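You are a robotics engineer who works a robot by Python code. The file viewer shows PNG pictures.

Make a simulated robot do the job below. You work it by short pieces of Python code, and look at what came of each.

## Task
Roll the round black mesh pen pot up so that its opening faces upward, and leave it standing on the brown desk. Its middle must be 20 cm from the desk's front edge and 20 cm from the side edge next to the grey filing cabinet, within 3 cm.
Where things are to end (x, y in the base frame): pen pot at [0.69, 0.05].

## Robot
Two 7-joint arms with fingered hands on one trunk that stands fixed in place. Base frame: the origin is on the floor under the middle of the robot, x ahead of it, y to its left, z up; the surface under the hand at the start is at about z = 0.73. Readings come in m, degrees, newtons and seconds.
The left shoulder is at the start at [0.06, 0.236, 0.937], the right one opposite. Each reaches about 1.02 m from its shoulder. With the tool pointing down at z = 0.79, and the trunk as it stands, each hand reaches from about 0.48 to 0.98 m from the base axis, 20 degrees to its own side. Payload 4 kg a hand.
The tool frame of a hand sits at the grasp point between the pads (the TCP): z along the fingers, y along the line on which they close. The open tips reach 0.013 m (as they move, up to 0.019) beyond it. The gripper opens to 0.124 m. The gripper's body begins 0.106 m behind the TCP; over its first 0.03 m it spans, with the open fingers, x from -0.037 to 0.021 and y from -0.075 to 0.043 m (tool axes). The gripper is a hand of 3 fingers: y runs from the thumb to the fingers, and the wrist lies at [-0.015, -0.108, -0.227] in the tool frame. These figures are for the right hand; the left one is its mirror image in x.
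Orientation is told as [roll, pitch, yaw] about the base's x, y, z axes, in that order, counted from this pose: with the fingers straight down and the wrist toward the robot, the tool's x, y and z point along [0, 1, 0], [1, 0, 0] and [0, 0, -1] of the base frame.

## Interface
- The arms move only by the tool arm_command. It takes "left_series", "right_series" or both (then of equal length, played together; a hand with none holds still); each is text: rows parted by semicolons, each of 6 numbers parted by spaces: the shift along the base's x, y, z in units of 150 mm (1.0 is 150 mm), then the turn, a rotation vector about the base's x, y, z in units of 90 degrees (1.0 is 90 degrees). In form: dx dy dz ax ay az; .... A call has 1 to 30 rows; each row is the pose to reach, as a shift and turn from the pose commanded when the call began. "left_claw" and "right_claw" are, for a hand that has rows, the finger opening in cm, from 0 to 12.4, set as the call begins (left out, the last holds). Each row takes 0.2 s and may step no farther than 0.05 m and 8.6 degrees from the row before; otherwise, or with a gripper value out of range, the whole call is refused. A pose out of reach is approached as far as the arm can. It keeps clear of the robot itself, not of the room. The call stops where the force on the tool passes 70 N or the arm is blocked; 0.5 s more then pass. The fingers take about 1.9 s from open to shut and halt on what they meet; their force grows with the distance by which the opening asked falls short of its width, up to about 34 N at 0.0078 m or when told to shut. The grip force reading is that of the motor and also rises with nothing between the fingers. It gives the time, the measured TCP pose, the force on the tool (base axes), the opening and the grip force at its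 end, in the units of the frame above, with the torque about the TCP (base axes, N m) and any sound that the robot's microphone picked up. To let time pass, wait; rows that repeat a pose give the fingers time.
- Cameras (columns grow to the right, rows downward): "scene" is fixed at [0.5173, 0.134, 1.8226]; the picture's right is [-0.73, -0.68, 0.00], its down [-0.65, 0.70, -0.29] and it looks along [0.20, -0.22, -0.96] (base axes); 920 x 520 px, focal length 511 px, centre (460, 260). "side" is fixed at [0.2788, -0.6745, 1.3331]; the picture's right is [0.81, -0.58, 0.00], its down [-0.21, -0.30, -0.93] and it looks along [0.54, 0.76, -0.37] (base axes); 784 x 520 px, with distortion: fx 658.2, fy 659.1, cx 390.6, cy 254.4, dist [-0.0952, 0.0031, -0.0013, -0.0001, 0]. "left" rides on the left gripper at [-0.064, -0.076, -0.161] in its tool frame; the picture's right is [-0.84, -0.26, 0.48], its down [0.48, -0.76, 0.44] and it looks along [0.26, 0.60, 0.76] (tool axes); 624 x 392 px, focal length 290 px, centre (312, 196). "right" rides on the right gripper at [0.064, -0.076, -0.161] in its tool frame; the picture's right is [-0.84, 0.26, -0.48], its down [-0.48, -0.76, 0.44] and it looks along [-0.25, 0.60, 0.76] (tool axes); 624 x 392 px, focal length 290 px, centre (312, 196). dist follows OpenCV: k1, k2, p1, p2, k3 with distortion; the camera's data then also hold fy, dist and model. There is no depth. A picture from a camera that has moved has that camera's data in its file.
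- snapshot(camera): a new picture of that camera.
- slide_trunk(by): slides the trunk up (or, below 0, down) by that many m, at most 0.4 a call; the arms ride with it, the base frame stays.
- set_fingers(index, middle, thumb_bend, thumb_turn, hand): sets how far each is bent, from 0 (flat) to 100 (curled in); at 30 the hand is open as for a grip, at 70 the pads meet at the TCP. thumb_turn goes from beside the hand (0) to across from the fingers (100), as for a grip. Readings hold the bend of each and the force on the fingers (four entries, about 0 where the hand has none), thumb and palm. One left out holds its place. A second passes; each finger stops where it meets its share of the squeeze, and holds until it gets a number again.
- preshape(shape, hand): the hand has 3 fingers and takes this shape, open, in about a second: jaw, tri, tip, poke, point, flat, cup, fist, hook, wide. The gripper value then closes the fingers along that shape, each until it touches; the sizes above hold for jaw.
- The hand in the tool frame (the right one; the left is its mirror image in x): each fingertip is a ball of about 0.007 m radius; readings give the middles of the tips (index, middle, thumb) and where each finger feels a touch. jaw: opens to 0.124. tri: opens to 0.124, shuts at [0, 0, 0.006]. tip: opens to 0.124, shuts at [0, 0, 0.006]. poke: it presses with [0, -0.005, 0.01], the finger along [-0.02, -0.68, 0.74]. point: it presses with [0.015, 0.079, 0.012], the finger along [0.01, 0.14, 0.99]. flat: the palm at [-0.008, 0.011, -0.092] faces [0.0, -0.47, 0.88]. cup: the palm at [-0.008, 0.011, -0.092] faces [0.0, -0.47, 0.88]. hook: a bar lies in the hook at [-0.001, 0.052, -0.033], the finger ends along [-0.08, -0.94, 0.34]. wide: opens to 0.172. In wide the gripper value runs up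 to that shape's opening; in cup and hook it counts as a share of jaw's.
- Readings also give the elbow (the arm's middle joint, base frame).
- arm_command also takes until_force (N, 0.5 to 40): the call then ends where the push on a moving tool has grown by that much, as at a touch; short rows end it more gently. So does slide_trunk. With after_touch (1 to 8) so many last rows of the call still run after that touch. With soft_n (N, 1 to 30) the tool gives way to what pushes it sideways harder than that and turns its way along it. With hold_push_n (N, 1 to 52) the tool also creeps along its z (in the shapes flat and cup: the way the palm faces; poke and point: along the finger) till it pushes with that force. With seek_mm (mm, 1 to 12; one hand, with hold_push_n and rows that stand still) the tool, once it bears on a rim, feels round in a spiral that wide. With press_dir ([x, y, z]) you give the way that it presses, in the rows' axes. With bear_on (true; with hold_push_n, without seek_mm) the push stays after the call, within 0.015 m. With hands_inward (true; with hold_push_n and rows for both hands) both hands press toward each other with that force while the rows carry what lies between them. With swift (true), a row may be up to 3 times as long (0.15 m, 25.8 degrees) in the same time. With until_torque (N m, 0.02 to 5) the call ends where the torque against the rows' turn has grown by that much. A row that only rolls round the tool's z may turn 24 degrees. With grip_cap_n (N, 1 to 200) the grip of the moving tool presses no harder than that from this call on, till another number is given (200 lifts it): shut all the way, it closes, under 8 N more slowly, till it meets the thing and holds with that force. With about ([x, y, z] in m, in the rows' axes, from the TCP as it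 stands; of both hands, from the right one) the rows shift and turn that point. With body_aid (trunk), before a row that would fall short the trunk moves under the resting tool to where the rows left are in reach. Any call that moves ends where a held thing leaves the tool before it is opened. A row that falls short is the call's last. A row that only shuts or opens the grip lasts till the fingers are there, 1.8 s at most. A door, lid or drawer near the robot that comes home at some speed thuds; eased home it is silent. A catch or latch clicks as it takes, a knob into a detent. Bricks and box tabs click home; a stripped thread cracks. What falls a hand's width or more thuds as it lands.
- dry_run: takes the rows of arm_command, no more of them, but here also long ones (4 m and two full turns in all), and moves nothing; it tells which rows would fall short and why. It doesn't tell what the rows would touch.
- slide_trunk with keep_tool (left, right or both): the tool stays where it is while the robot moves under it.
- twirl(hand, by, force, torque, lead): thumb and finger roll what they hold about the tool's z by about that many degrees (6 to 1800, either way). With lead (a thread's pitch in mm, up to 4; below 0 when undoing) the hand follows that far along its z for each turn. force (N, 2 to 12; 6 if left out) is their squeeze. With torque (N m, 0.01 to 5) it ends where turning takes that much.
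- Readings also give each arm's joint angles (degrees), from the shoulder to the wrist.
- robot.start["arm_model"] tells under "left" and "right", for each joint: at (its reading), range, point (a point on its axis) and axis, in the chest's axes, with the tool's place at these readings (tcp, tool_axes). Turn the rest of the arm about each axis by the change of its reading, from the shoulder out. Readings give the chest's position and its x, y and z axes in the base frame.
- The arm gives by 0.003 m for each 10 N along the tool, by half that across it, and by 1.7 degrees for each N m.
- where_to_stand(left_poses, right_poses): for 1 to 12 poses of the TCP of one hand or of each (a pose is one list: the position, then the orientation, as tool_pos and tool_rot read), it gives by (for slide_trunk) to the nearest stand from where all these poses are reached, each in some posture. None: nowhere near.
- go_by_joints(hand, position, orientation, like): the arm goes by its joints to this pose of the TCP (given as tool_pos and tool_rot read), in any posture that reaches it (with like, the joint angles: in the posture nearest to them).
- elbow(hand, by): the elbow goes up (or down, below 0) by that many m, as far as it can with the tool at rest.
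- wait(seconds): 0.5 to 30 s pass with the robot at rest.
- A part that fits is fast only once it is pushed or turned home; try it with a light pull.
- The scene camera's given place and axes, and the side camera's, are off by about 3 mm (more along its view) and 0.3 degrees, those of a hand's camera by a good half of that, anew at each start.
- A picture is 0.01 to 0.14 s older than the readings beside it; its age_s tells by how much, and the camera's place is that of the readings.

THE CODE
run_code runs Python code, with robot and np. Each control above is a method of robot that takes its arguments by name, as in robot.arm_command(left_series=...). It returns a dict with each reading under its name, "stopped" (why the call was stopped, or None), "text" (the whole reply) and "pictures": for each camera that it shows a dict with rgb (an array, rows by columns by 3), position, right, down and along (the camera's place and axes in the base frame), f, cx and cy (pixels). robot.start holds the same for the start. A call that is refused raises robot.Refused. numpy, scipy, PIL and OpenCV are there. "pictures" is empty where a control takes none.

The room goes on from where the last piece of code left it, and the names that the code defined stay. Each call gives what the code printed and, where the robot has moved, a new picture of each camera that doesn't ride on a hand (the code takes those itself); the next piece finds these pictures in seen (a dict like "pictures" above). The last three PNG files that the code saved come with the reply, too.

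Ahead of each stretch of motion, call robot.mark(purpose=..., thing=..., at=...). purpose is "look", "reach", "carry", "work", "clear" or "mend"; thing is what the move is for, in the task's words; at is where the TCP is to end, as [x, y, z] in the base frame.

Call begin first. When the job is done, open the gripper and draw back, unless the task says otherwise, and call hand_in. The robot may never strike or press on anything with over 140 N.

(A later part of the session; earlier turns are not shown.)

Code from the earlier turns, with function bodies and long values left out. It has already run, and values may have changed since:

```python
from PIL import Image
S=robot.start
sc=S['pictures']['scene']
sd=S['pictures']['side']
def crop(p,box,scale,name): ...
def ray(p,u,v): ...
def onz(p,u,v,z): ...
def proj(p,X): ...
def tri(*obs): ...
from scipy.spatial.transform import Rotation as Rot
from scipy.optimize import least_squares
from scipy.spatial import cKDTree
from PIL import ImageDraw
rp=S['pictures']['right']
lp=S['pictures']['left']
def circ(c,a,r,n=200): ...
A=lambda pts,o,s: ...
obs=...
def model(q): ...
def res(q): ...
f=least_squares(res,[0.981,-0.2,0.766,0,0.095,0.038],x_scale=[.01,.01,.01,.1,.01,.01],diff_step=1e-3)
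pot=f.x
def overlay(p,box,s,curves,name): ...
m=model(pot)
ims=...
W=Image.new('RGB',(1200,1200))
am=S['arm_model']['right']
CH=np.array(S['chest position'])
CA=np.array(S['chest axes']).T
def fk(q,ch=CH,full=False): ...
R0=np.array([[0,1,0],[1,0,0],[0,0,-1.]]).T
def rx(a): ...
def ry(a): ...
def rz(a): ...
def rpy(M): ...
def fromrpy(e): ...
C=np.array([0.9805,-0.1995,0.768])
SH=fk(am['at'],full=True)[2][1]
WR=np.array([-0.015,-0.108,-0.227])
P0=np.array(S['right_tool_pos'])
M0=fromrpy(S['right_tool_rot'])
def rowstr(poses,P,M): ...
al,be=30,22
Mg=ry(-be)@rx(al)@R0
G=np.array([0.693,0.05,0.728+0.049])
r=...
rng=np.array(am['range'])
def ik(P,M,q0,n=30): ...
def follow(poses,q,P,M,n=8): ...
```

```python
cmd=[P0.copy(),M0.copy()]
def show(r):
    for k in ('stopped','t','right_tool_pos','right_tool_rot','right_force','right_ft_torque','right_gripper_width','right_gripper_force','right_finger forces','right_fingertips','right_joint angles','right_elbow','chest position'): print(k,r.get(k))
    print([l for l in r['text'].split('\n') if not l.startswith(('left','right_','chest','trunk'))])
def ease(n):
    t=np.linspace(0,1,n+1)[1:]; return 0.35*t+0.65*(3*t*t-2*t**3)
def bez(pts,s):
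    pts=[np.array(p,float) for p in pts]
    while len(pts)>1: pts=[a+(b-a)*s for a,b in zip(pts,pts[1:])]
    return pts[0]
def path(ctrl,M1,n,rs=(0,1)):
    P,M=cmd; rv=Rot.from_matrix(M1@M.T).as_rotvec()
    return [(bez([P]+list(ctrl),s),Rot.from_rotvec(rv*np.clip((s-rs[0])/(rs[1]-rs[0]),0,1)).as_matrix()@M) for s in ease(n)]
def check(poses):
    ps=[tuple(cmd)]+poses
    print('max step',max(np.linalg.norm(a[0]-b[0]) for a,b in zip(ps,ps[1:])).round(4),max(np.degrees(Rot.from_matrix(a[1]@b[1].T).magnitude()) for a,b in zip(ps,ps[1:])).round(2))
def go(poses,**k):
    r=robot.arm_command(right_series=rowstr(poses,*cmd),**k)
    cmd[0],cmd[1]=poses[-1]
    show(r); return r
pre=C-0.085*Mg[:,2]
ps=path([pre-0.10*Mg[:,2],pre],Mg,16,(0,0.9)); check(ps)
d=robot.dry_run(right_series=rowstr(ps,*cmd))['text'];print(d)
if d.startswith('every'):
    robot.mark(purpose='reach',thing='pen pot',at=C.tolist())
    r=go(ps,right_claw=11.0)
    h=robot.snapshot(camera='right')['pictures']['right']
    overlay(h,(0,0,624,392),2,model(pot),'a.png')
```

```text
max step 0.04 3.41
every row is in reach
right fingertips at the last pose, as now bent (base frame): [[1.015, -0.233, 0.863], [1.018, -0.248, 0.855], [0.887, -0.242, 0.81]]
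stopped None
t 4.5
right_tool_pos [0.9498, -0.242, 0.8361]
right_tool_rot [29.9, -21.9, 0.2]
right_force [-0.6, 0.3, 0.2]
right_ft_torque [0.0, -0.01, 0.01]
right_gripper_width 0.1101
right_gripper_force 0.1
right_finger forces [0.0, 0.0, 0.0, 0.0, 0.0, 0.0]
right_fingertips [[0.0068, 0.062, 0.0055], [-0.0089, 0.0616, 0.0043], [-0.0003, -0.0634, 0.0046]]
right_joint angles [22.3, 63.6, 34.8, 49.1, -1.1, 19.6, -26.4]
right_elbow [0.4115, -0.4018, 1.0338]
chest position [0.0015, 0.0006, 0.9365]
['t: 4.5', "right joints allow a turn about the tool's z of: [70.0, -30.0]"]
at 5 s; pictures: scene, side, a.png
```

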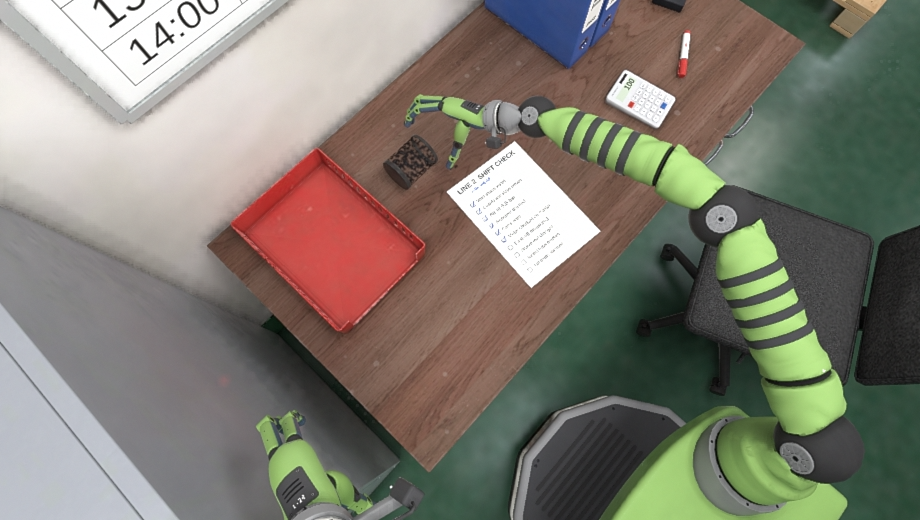

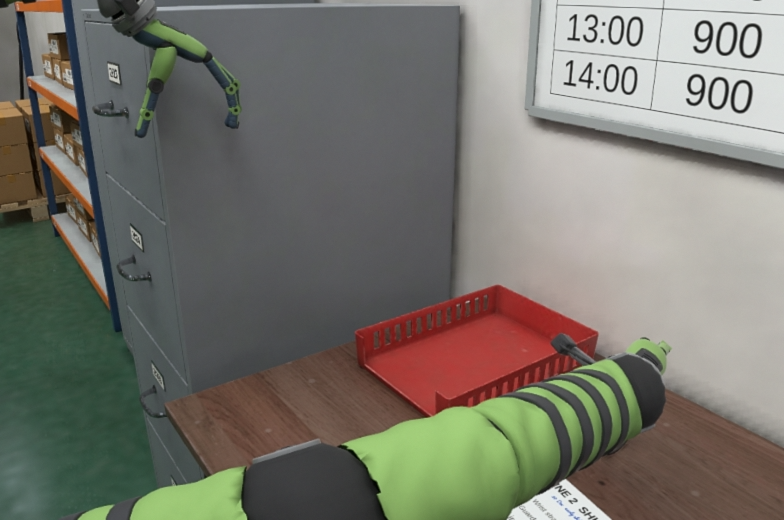

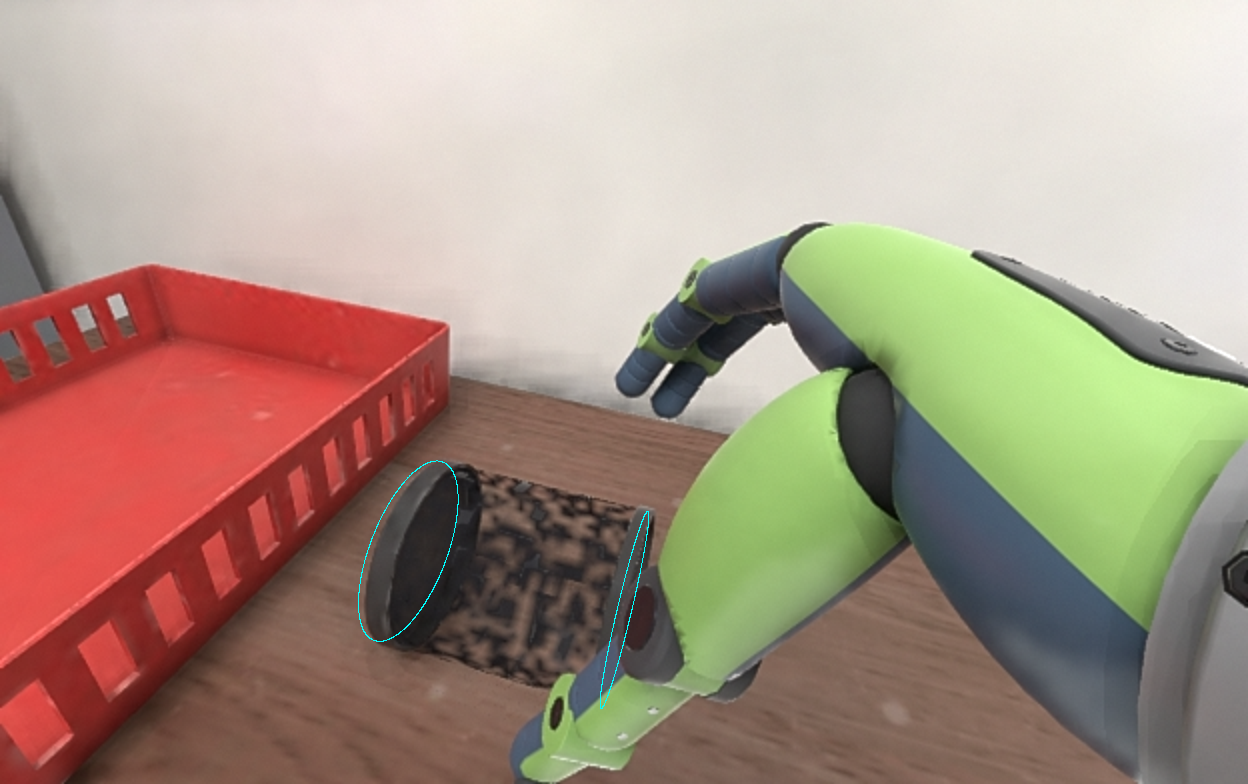

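```python
C=np.array([0.980,-0.2005,0.768])
ps=path([C],Mg,7); check(ps)
r=go(ps)
if r['stopped'] is None and np.linalg.norm(np.array(r['right_tool_pos'])-C)<0.004 and np.linalg.norm(r['right_force'])<3:
    r=go([(C,Mg)],right_claw=0,grip_cap_n=14)
h=robot.snapshot(camera='right')['pictures']['right']
overlay(h,(0,0,624,392),2,model(pot),'a.png')
```

```text
max step 0.0159 0.0
stopped None
t 6.3
right_tool_pos [0.9787, -0.2007, 0.7716]
right_tool_rot [29.9, -21.9, 0.3]
right_force [0.1, -0.5, 0.8]
right_ft_torque [-0.01, -0.01, -0.01]
right_gripper_width 0.1102
right_gripper_force 0.1
right_finger forces [0.1, 0.0, 0.0, 0.1, 0.1, 0.0]
right_fingertips [[0.0068, 0.062, 0.0055], [-0.0089, 0.0616, 0.0043], [-0.0003, -0.0634, 0.0046]]
right_joint angles [17.8, 74.3, 34.8, 38.4, -1.8, 19.2, -28.9]
right_elbow [0.4402, -0.3553, 0.9756]
chest position [0.0016, 0.0008, 0.9365]
['t: 6.3', "right joints allow a turn about the tool's z of: [60.0, -10.0]"]
stopped None
t 8.3
right_tool_pos [0.9787, -0.2006, 0.772]
right_tool_rot [29.9, -22.0, 0.2]
right_force [-0.2, 0.8, 2.0]
right_ft_torque [-0.01, -0.04, 0.0]
right_gripper_width 0.0858
right_gripper_force 13.9
right_finger forces [9.3, 4.5, 0.1, 0.0, 12.7, 0.0]
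right_fingertips [[0.0081, 0.0465, 0.005], [-0.0087, 0.047, 0.0053], [0.0, -0.0499, 0.0067]]
right_joint angles [17.8, 74.2, 34.8, 38.6, -1.8, 19.1, -28.8]
right_elbow [0.4384, -0.3563, 0.9747]
chest position [0.0015, 0.0008, 0.9365]
['t: 8.3', "right joints allow a turn about the tool's z of: [60.0, -10.0]"]
at 8 s; pictures: scene, side, a.png
```

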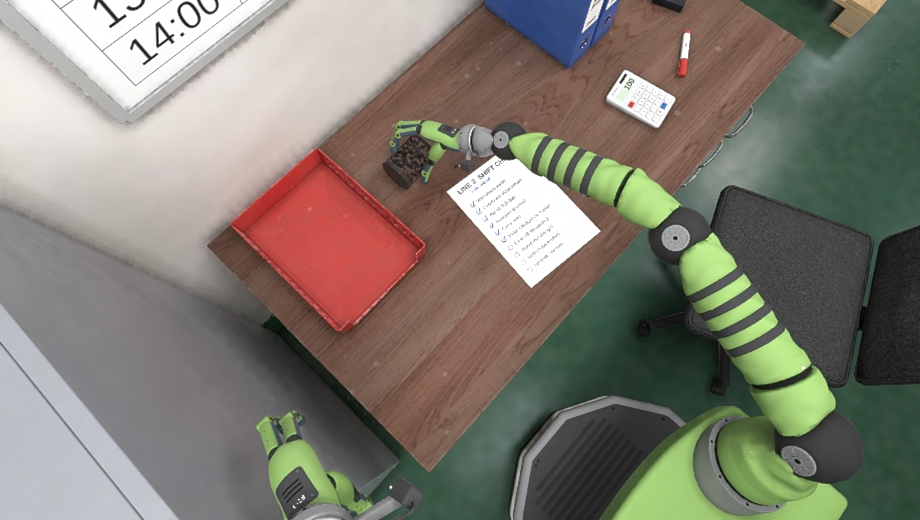

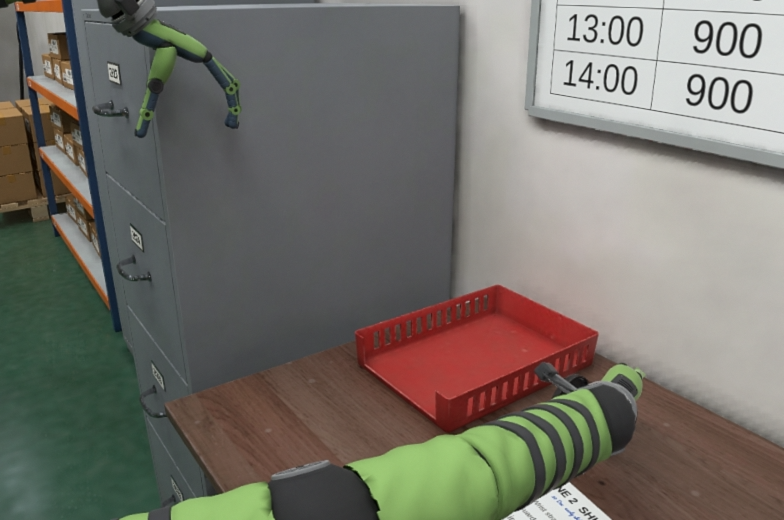

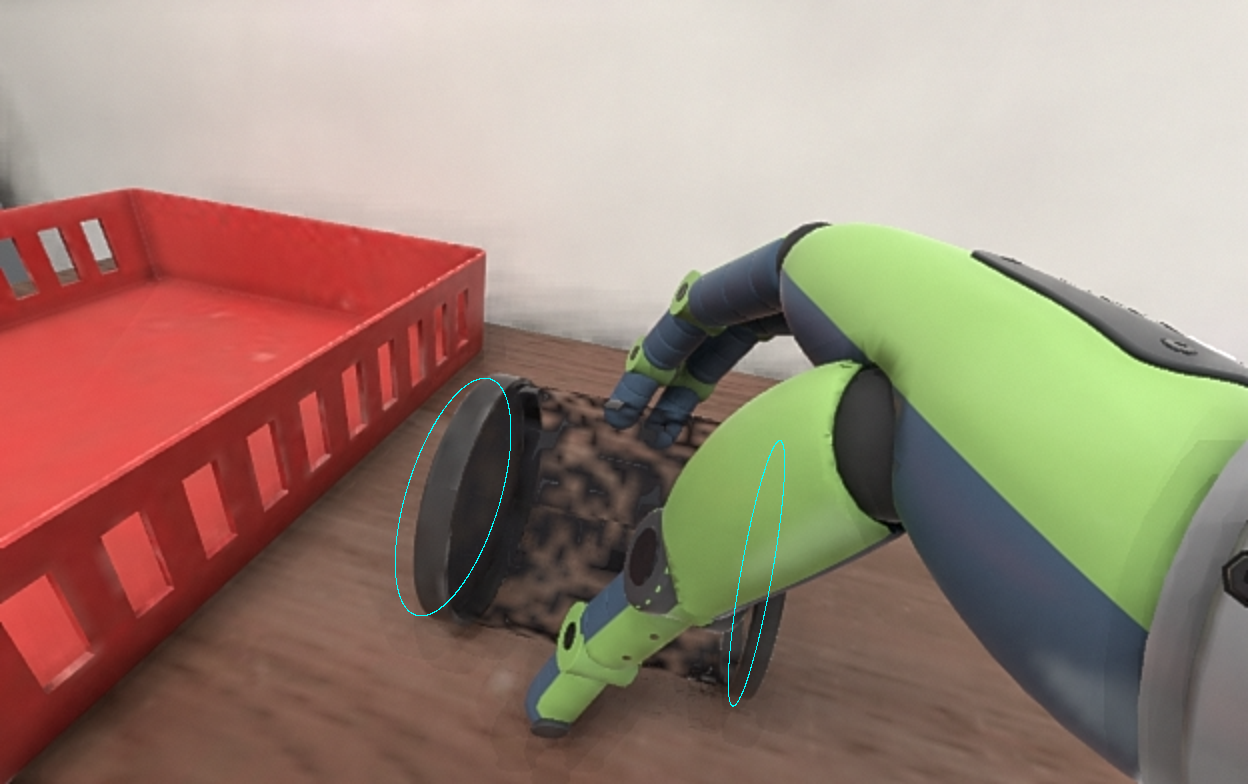

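```python
print(r['text'])
hg=h; rg=r
crop(h,(190,170,410,380),5,'a.png')
crop(seen['scene'],(370,110,460,200),10,'b.png')
crop(robot.snapshot(camera='left')['pictures']['left'],(500,0,620,90),8,'c.png')
```

```text
t: 8.3
left_tool_pos: [0.5911, 0.278, 1.159]
left_tool_rot: [0.1, 0.1, 0.1]
left_force: [-0.9, -0.3, -0.5]
left_mean force: [0.09, 0.09, -0.25]
left_ft_torque: [0.02, 0.04, 0.03]
left_gripper_width: 0.1237
left_gripper_force: 0.0
left_shape: jaw
left_bend: [30.0, 30.0, 30.0, 98.0]
left_finger forces: [0.1, 0.0, 0.1, 0.1, 0.0, 0.0]
left_fingertips: [[-0.0082, 0.0686, 0.0051], [0.0089, 0.0694, 0.0047], [-0.0004, -0.0695, 0.0022]]
left_joint angles: [-7.6, 3.2, 6.2, 85.6, -28.6, 59.8, 14.5]
left_elbow: [0.1215, 0.3578, 1.3113]
right_tool_pos: [0.9787, -0.2006, 0.772]
right_tool_rot: [29.9, -22.0, 0.2]
right_force: [-0.2, 0.8, 2.0]
right_mean force: [-0.03, -0.02, 0.12]
right_ft_torque: [-0.01, -0.04, 0.0]
right_gripper_width: 0.0858
right_gripper_force: 13.9
right_shape: jaw
right_bend: [45.0, 44.0, 40.0, 99.0]
right_finger forces: [9.3, 4.5, 0.1, 0.0, 12.7, 0.0]
right_fingertips: [[0.0081, 0.0465, 0.005], [-0.0087, 0.047, 0.0053], [0.0, -0.0499, 0.0067]]
right_touch: [[0.0081, 0.0424, 0.0052], [-0.0089, 0.0419, 0.0042], [-0.0005, -0.0325, -0.0145]]
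right_joint angles: [17.8, 74.2, 34.8, 38.6, -1.8, 19.1, -28.8]
right_elbow: [0.4384, -0.3563, 0.9747]
right joints allow a turn about the tool's z of: [60.0, -10.0]
trunk travel left (down, up): [-0.3, 0.29]
chest position: [0.0015, 0.0008, 0.9365]
chest axes: [[1.0, 0.0, -0.0024], [0.0, 1.0, 0.0], [0.0024, 0.0, 1.0]]
at 8 s; pictures: a.png, b.png, c.png
```

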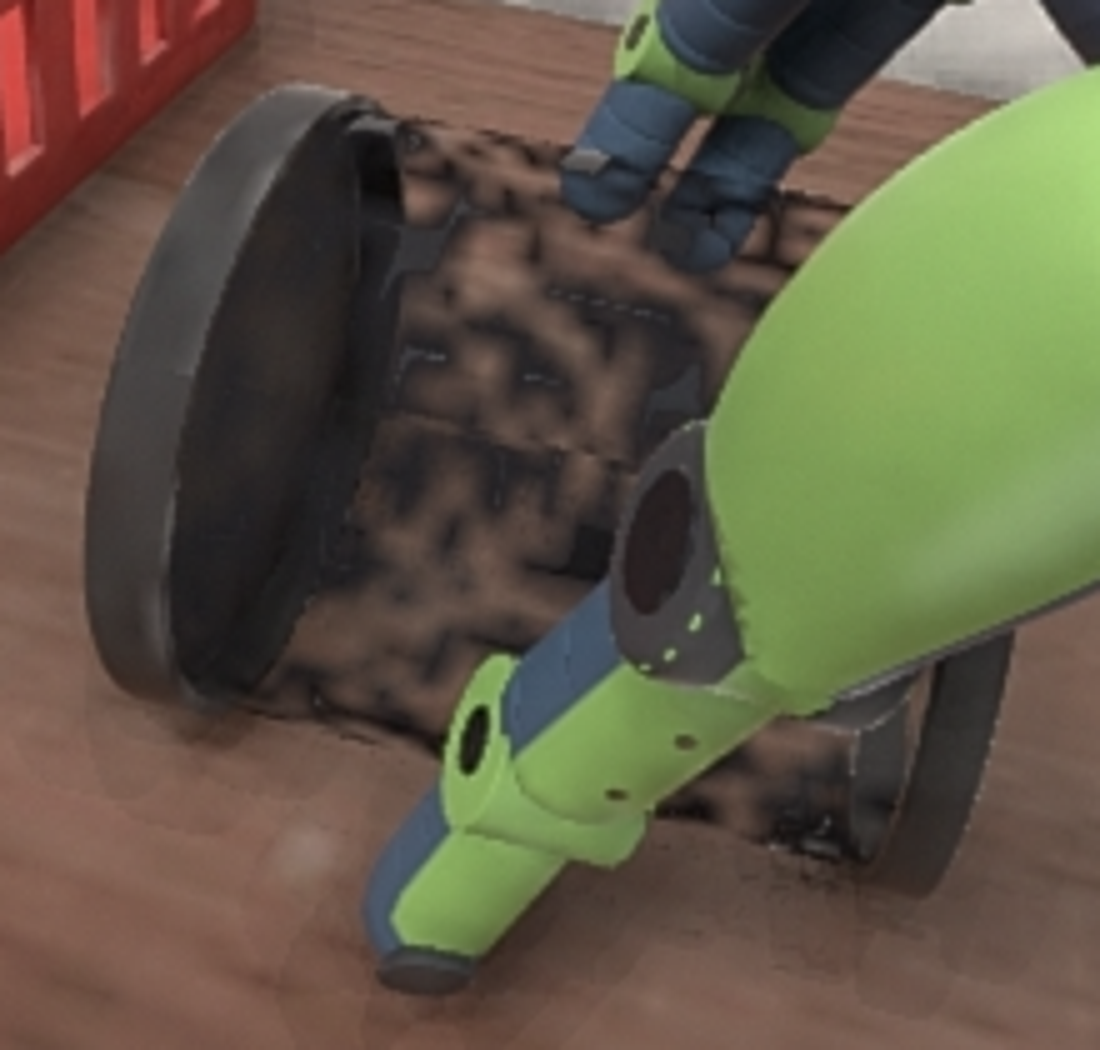

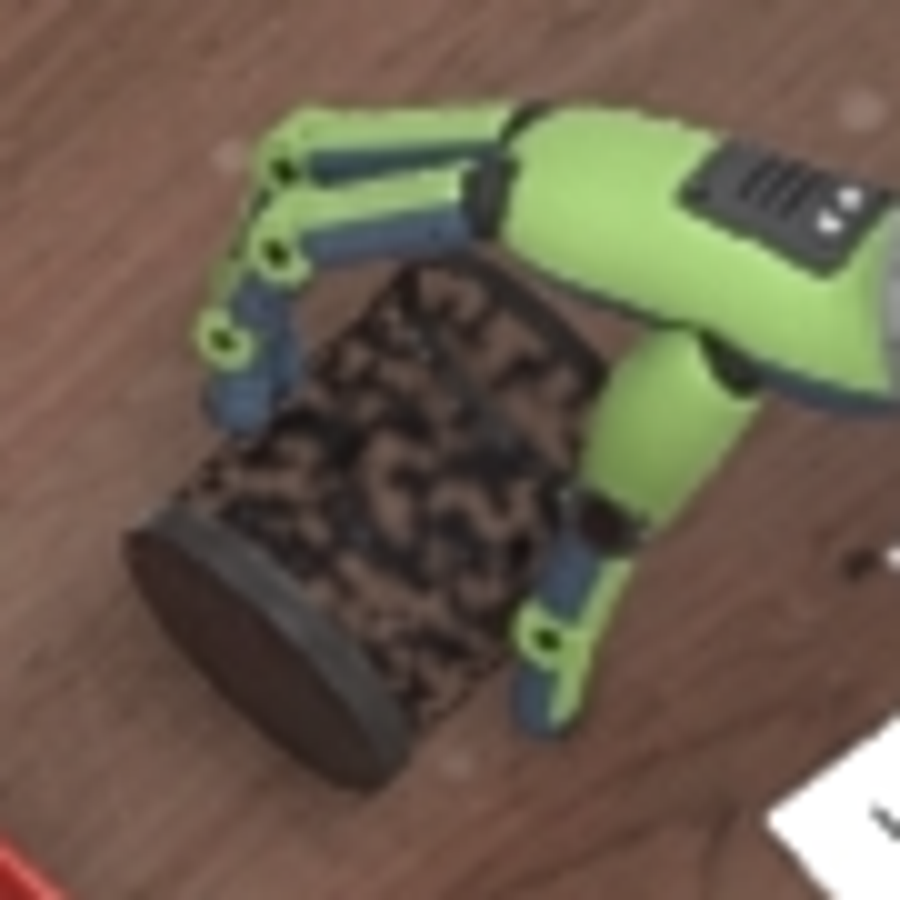

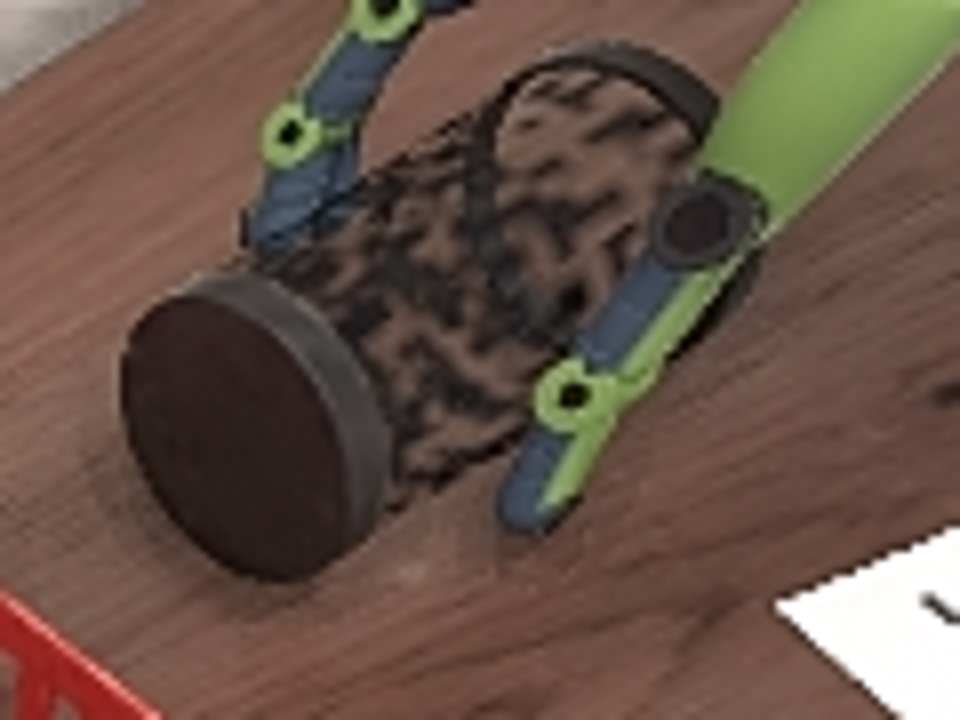

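```python
Mf=rz(90)@rx(al-90)@R0
cT=Mg.T@(np.array([0.982,-0.201,0.769])-np.array(rg['right_tool_pos'])); aT=Mg.T@np.array([0,-1.,0])
G=np.array([0.692,0.05,0.728+0.049])
hov=G+[0,0,0.035]-Mf@cT
print(cT,hov)
ps=path([C+[-0.025,-0.005,0.13],np.array([0.78,-0.17,0.90]),hov+[0,-0.01,0.09],hov],Mf,26,(0.06,0.92)); check(ps)
def potpts(P,M):
    c=P+M@cT;a=M@aT; return np.vstack([circ(c+a*s,a,0.04,40) for s in (-0.049,0,0.049)])
def dtray(X):
    lo=np.array([0.808,-0.08,0.7]);hi=np.array([1.16,0.19,0.795]); return np.linalg.norm(np.maximum(0,np.maximum(lo-X,X-hi)),axis=-1).min()
for p,m in ps[::2]+ps[-1:]:
    X=potpts(p,m); cam=p+m@np.array([0.064,-0.076,-0.161]); print(p.round(3),'pot low',(X[:,2].min()-0.728).round(3),'tray',dtray(X).round(3),'cam',cam.round(3))
d=robot.dry_run(right_series=rowstr(ps,*cmd))['text'];print(d)
```

```text
[-0.00235529  0.00193589  0.00327948] [0.68798225 0.04806411 0.8116    ]
max step 0.0282 6.4
[ 0.978 -0.201  0.776] pot low 0.005 tray 0.072 cam [ 0.843 -0.226  0.907]
[ 0.97  -0.201  0.798] pot low 0.027 tray 0.072 cam [ 0.835 -0.225  0.928]
[ 0.954 -0.198  0.824] pot low 0.048 tray 0.069 cam [ 0.811 -0.219  0.946]
[ 0.927 -0.19   0.848] pot low 0.067 tray 0.066 cam [ 0.777 -0.209  0.96 ]
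[ 0.892 -0.174  0.867] pot low 0.081 tray 0.06 cam [ 0.733 -0.193  0.967]
[ 0.85  -0.149  0.88 ] pot low 0.09 tray 0.05 cam [ 0.683 -0.17   0.966]
[ 0.807 -0.115  0.886] pot low 0.094 tray 0.036 cam [ 0.634 -0.142  0.958]
[ 0.768 -0.076  0.885] pot low 0.094 tray 0.034 cam [ 0.591 -0.111  0.943]
[ 0.735 -0.035  0.878] pot low 0.089 tray 0.049 cam [ 0.557 -0.082  0.924]
[ 0.712 -0.     0.866] pot low 0.081 tray 0.061 cam [ 0.535 -0.058  0.902]
[0.697 0.026 0.85 ] pot low 0.07 tray 0.069 cam [ 0.523 -0.043  0.878]
[0.69  0.041 0.833] pot low 0.056 tray 0.074 cam [ 0.519 -0.035  0.858]
[0.688 0.047 0.817] pot low 0.041 tray 0.076 cam [ 0.517 -0.029  0.842]
[0.688 0.048 0.812] pot low 0.035 tray 0.076 cam [ 0.517 -0.028  0.837]
every row is in reach
right fingertips at the last pose, as now bent (base frame): [[0.686, 0.093, 0.804], [0.695, 0.094, 0.818], [0.692, -0.003, 0.809]]
at 8 s; pictures: scene, side
```

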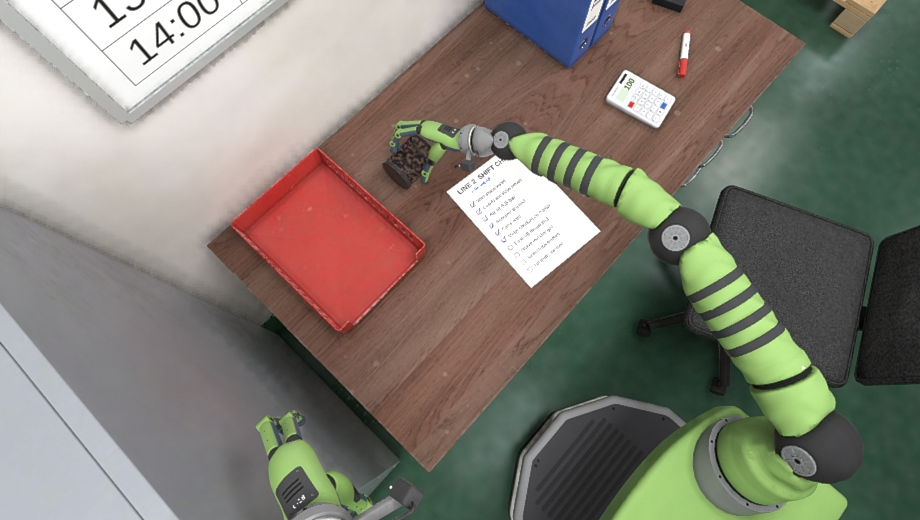

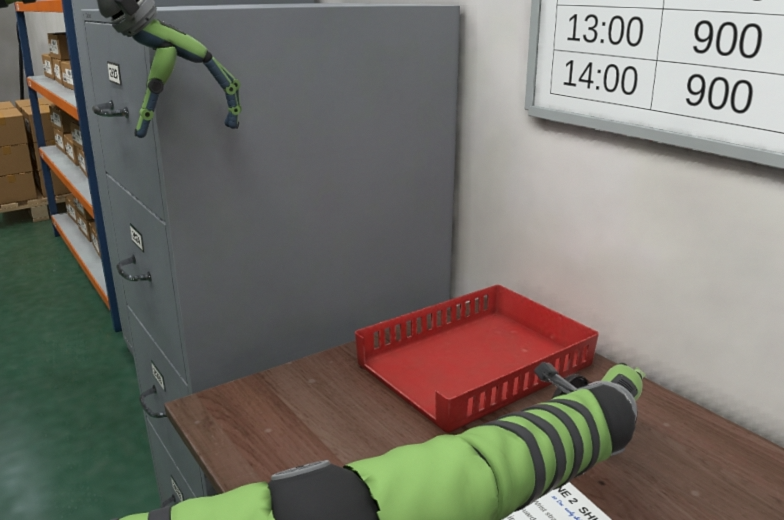

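```python
robot.mark(purpose='carry',thing='pen pot',at=(G-Mf@cT).tolist())
r=go(ps); print(r.get('right_touch'))
pics={k:robot.snapshot(camera=k)['pictures'][k] for k in ('scene','side','right','left')}
Pm=np.array(r['right_tool_pos']);Mm=fromrpy(r['right_tool_rot'])
def potcurves(c,a,L=0.098,rr=0.0398): return [circ(c-a*L/2,a,rr),circ(c+a*L/2,a,rr)]
def around(p,c,half):
    u,v=proj(p,c)[0]; return (int(u-half),int(v-half),int(u-half)+2*half,int(v-half)+2*half)
c=Pm+Mm@cT;a=Mm@aT;cv=potcurves(c,a)
boxes={'scene':around(pics['scene'],c,50),'side':around(pics['side'],c,60),'right':around(pics['right'],c,120),'left':around(pics['left'],c,50)}
print(c,a,boxes)
overlay(pics['scene'],boxes['scene'],9,cv,'a.png');overlay(pics['side'],boxes['side'],8,cv,'b.png');overlay(pics['right'],boxes['right'],4,cv,'c.png')
```

```text
stopped None
t 14.0
right_tool_pos [0.6864, 0.0478, 0.8139]
right_tool_rot [-59.5, -0.2, 90.1]
right_force [-0.3, -0.5, -0.5]
right_ft_torque [0.0, 0.0, -0.02]
right_gripper_width 0.0852
right_gripper_force 14.1
right_finger forces [8.0, 3.7, 0.0, 0.1, 11.2, 0.1]
right_fingertips [[0.0079, 0.0442, 0.0041], [-0.0088, 0.0459, 0.0052], [-0.0009, -0.0485, 0.0082]]
right_joint angles [-16.8, 41.1, 4.9, 116.9, -14.0, -32.0, -86.5]
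right_elbow [0.3368, -0.2463, 1.2245]
chest position [0.0024, 0.0012, 0.9367]
['t: 14.0', "right joints allow a turn about the tool's z of: [360.0, -300.0]"]
[[0.0082, 0.0406, 0.0057], [-0.009, 0.0408, 0.0062], [0.0006, -0.0337, -0.0153]]
[0.69041771 0.04974162 0.81427168] [ 0.00873261 -0.00347528  0.99995583] {'scene': (374, 273, 474, 373), 'side': (272, 314, 392, 434), 'right': (183, 143, 423, 383), 'left': (480, 150, 580, 250)}
at 14 s; pictures: scene, side, a.png, b.png, c.png
```

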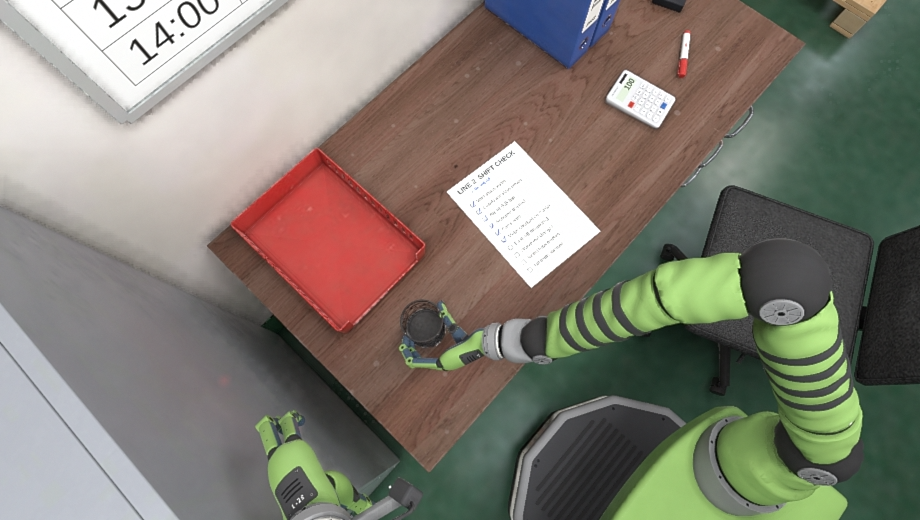

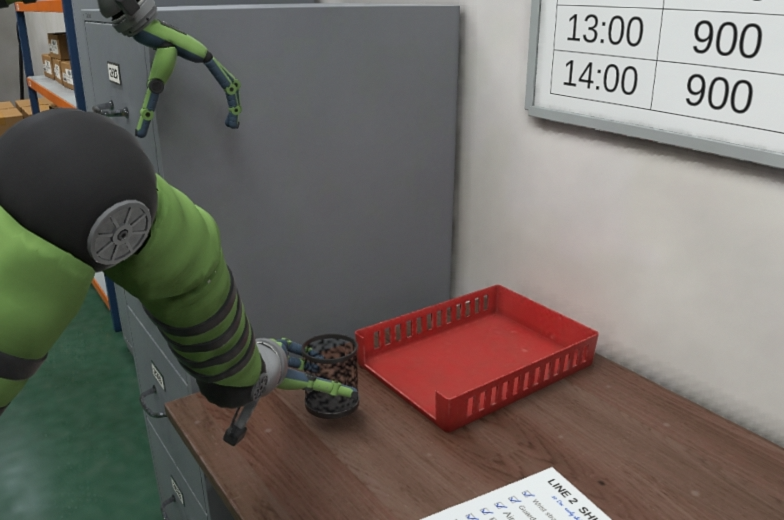

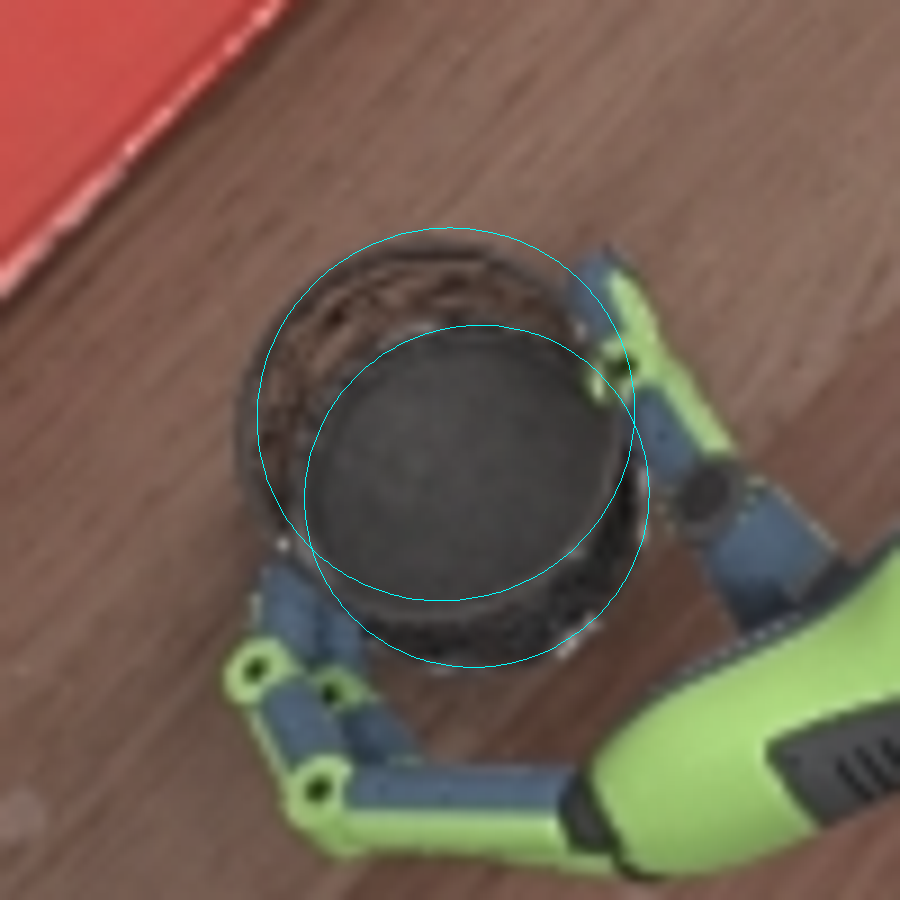

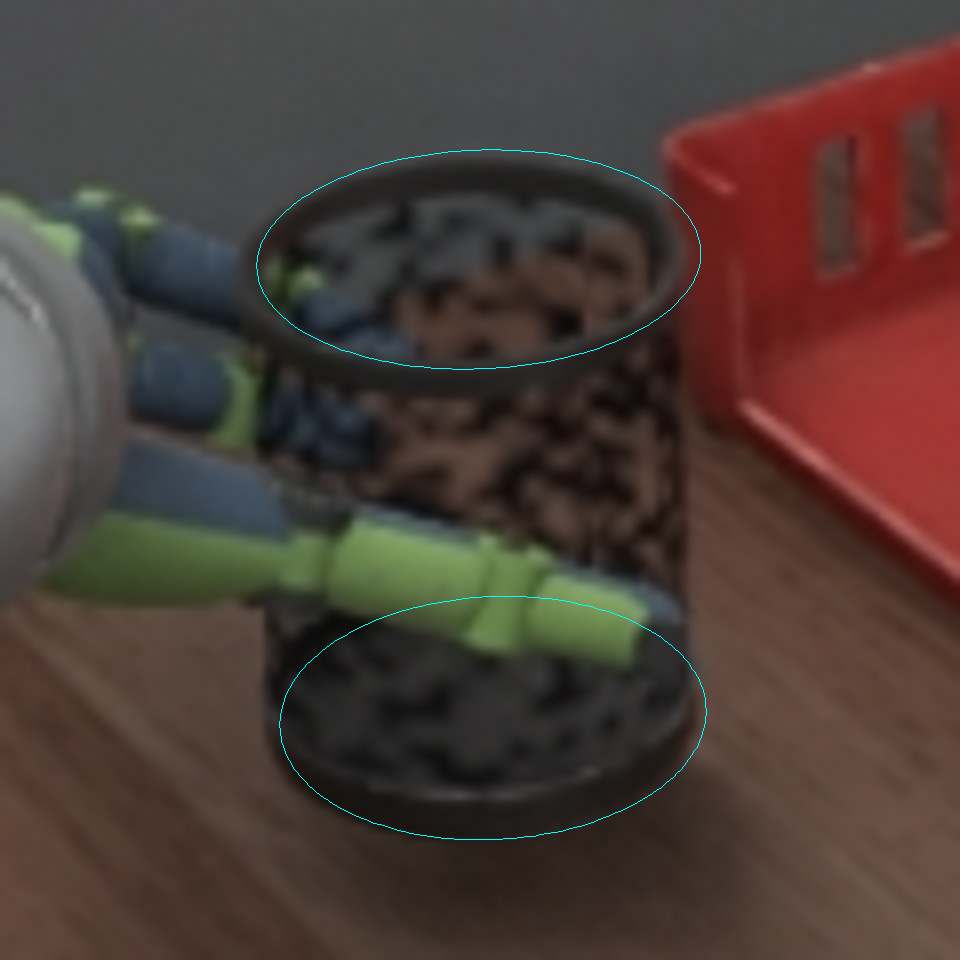

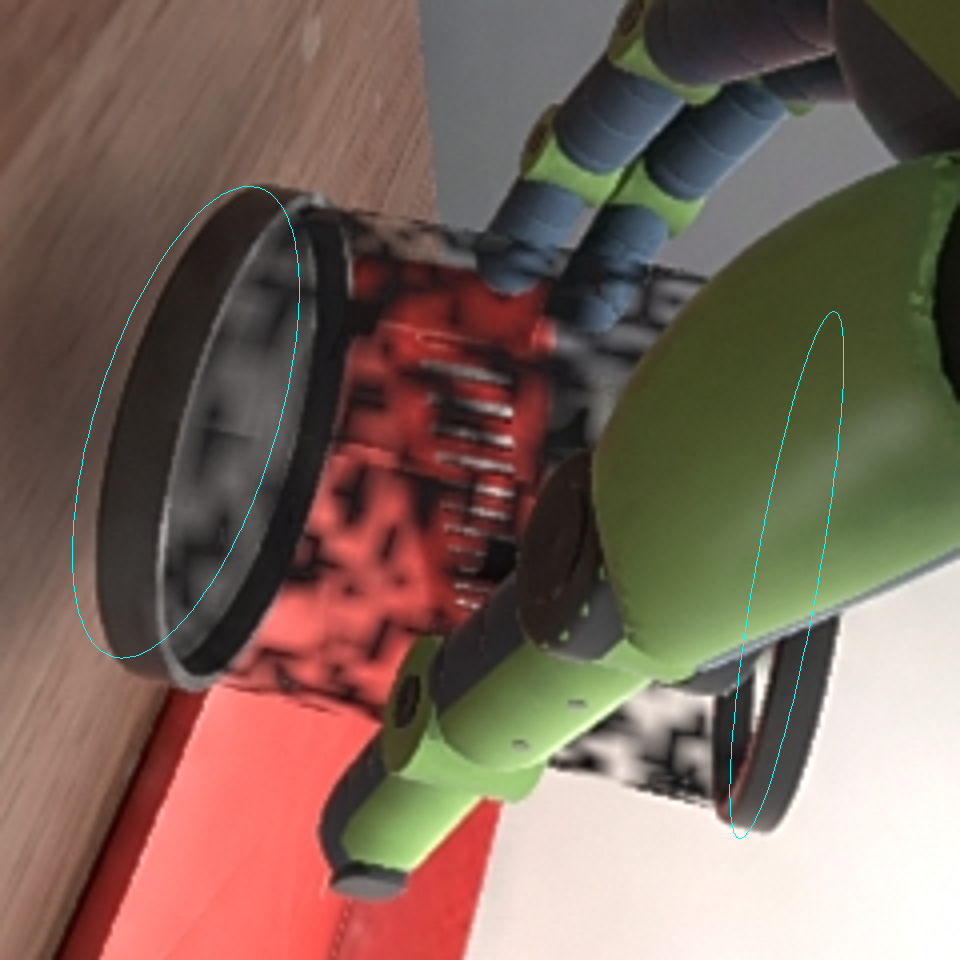

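```python
obs2=[(pics['scene'],1,A([(234,430),(262,330),(330,265),(420,241),(510,255),(255,520)],boxes['scene'][:2],9)),
      (pics['scene'],0,A([(470,672),(400,655),(550,655),(620,590),(645,500)],boxes['scene'][:2],9)),
      (pics['side'],1,A([(238,275),(300,195),(400,158),(490,150),(600,168),(686,250)],boxes['side'][:2],8)),
      (pics['side'],0,A([(268,735),(320,805),(400,835),(480,840),(580,822),(660,778),(693,710)],boxes['side'][:2],8))]
def m2(q):
    a=np.array([q[3],q[4],1.]);a/=np.linalg.norm(a);c=q[:3]
    return [circ(c-a*q[5]/2,a,q[6],1500),circ(c+a*q[5]/2,a,q[6],1500)]
def res2(q):
    m=m2(q); return np.concatenate([cKDTree(proj(p,m[i])).query(pts)[0] for p,i,pts in obs2]+[[(q[5]-0.098)*300,(q[6]-0.04)*300]])
f2=least_squares(lambda d:res2(np.r_[c,0,0.04,0.098,0.04]+(d-1)*np.array([.01,.01,.01,.1,.1,.01,.01])),np.ones(7),diff_step=1e-2)
q2=np.r_[c,0,0.04,0.098,0.04]+(f2.x-1)*np.array([.01,.01,.01,.1,.1,.01,.01]);print(q2.round(4),f2.fun.round(2))
W=Image.new('RGB',(1200,1200))
for i,(k,s) in enumerate((('scene',6),('side',5),('right',2),('left',6))): W.paste(overlay(pics[k],boxes[k],s,m2(q2),None),(600*(i%2),600*(i//2)))
W.save('a.png')
```

```text
[0.6904 0.0533 0.8127 0.0242 0.0404 0.0984 0.0402] [0.22 0.69 0.7  0.34 0.61 0.05 0.6  0.67 0.38 0.39 0.46 0.92 0.35 0.11
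 0.16 0.19 0.34 0.37 0.16 0.34 0.21 0.06 0.49 0.93 0.13 0.05]
at 14 s; pictures: a.png
```

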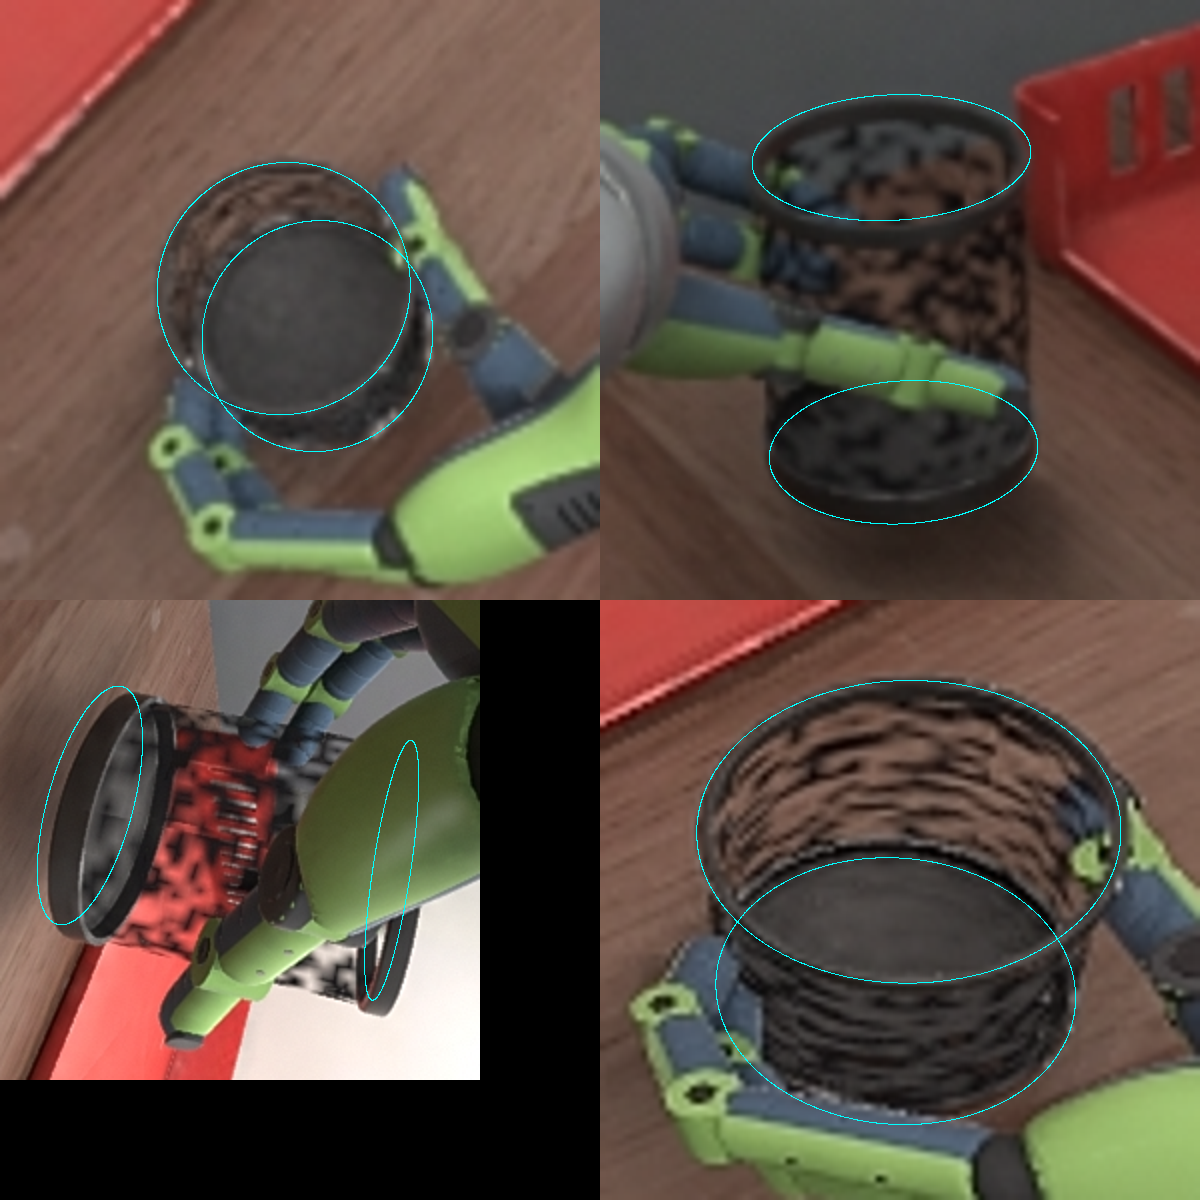

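```python
a=np.array([0.02,0.040,1]);a/=np.linalg.norm(a)
Rc=Rot.from_rotvec(np.cross(a,[0,0,1])).as_matrix()
Mp=Rc@cmd[1]
P1=cmd[0]+np.array([0.001,-0.002,-0.028])
ps=path([P1],Mp,5)+[(P1+[0,0,-0.003*i],Mp) for i in range(1,6)]; check(ps)
r=go(ps,until_force=2.5); print(r['text'])
pics={k:robot.snapshot(camera=k)['pictures'][k] for k in ('scene','side','right','left')}
cv=potcurves(np.array([0.691,0.051,0.777]),np.array([0,0,1.]))
W=Image.new('RGB',(1200,1200))
for i,(k,s,hf) in enumerate((('scene',6,50),('side',5,60),('right',2,150),('left',6,50))): W.paste(overlay(pics[k],around(pics[k],np.array([0.691,0.051,0.777]),hf),s,cv,None),(600*(i%2),600*(i//2)))
W.save('a.png')
```

```text
max step 0.0074 0.67
stopped stopped in row 10 (right hand): the force on the tool changed by as much as was asked; the commanded pose now lies on the row's line, as far along as the tool got
t 16.7
right_tool_pos [0.6858, 0.0462, 0.779]
right_tool_rot [-60.9, -2.3, 90.2]
right_force [-0.3, -0.4, 0.0]
right_ft_torque [-0.04, 0.02, 0.02]
right_gripper_width 0.0847
right_gripper_force 14.3
right_finger forces [7.4, 3.2, 0.0, 0.1, 9.8, 0.0]
right_fingertips [[0.0079, 0.0442, 0.0041], [-0.0088, 0.0459, 0.0052], [-0.0007, -0.0498, 0.0065]]
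right_joint angles [-13.3, 45.8, 6.2, 117.3, -16.6, -38.9, -87.0]
right_elbow [0.3637, -0.2529, 1.1952]
chest position [0.0024, 0.0012, 0.9367]
['t: 16.7', "right joints allow a turn about the tool's z of: [360.0, -310.0]", "stopped in row 10 (right hand): the force on the tool changed by as much as was asked; the commanded pose now lies on the row's line, as far along as the tool got"]
t: 16.7
left_tool_pos: [0.5917, 0.2783, 1.1587]
left_tool_rot: [0.1, 0.1, 0.1]
left_force: [0.8, -0.5, 0.1]
left_ft_torque: [-0.05, 0.03, -0.01]
left_gripper_width: 0.1237
left_gripper_force: 0.0
left_shape: jaw
left_bend: [30.0, 30.0, 30.0, 98.0]
left_finger forces: [0.0, 0.0, 0.1, 0.1, 0.0, 0.0]
left_fingertips: [[-0.0082, 0.0686, 0.0051], [0.0089, 0.0694, 0.0047], [-0.0004, -0.0695, 0.0022]]
left_joint angles: [-7.6, 3.4, 6.2, 85.4, -28.6, 59.8, 14.5]
left_elbow: [0.1222, 0.3608, 1.3112]
right_tool_pos: [0.6858, 0.0462, 0.779]
right_tool_rot: [-60.9, -2.3, 90.2]
right_force: [-0.3, -0.4, 0.0]
right_ft_torque: [-0.04, 0.02, 0.02]
right_gripper_width: 0.0847
right_gripper_force: 14.3
right_shape: jaw
right_bend: [46.0, 45.0, 40.0, 100.0]
right_finger forces: [7.4, 3.2, 0.0, 0.1, 9.8, 0.0]
right_fingertips: [[0.0079, 0.0442, 0.0041], [-0.0088, 0.0459, 0.0052], [-0.0007, -0.0498, 0.0065]]
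right_touch: [[0.008, 0.0394, 0.0054], [-0.0092, 0.0409, 0.0049], [-0.0002, -0.0344, -0.0145]]
right_joint angles: [-13.3, 45.8, 6.2, 117.3, -16.6, -38.9, -87.0]
right_elbow: [0.3637, -0.2529, 1.1952]
right joints allow a turn about the tool's z of: [360.0, -310.0]
trunk travel left (down, up): [-0.3, 0.29]
chest position: [0.0024, 0.0012, 0.9367]
chest axes: [[1.0, 0.0, -0.0019], [0.0, 1.0, -0.0006], [0.0019, 0.0006, 1.0]]
stopped in row 10 (right hand): the force on the tool changed by as much as was asked; the commanded pose now lies on the row's line, as far along as the tool got
at 17 s; pictures: scene, side, a.png
```

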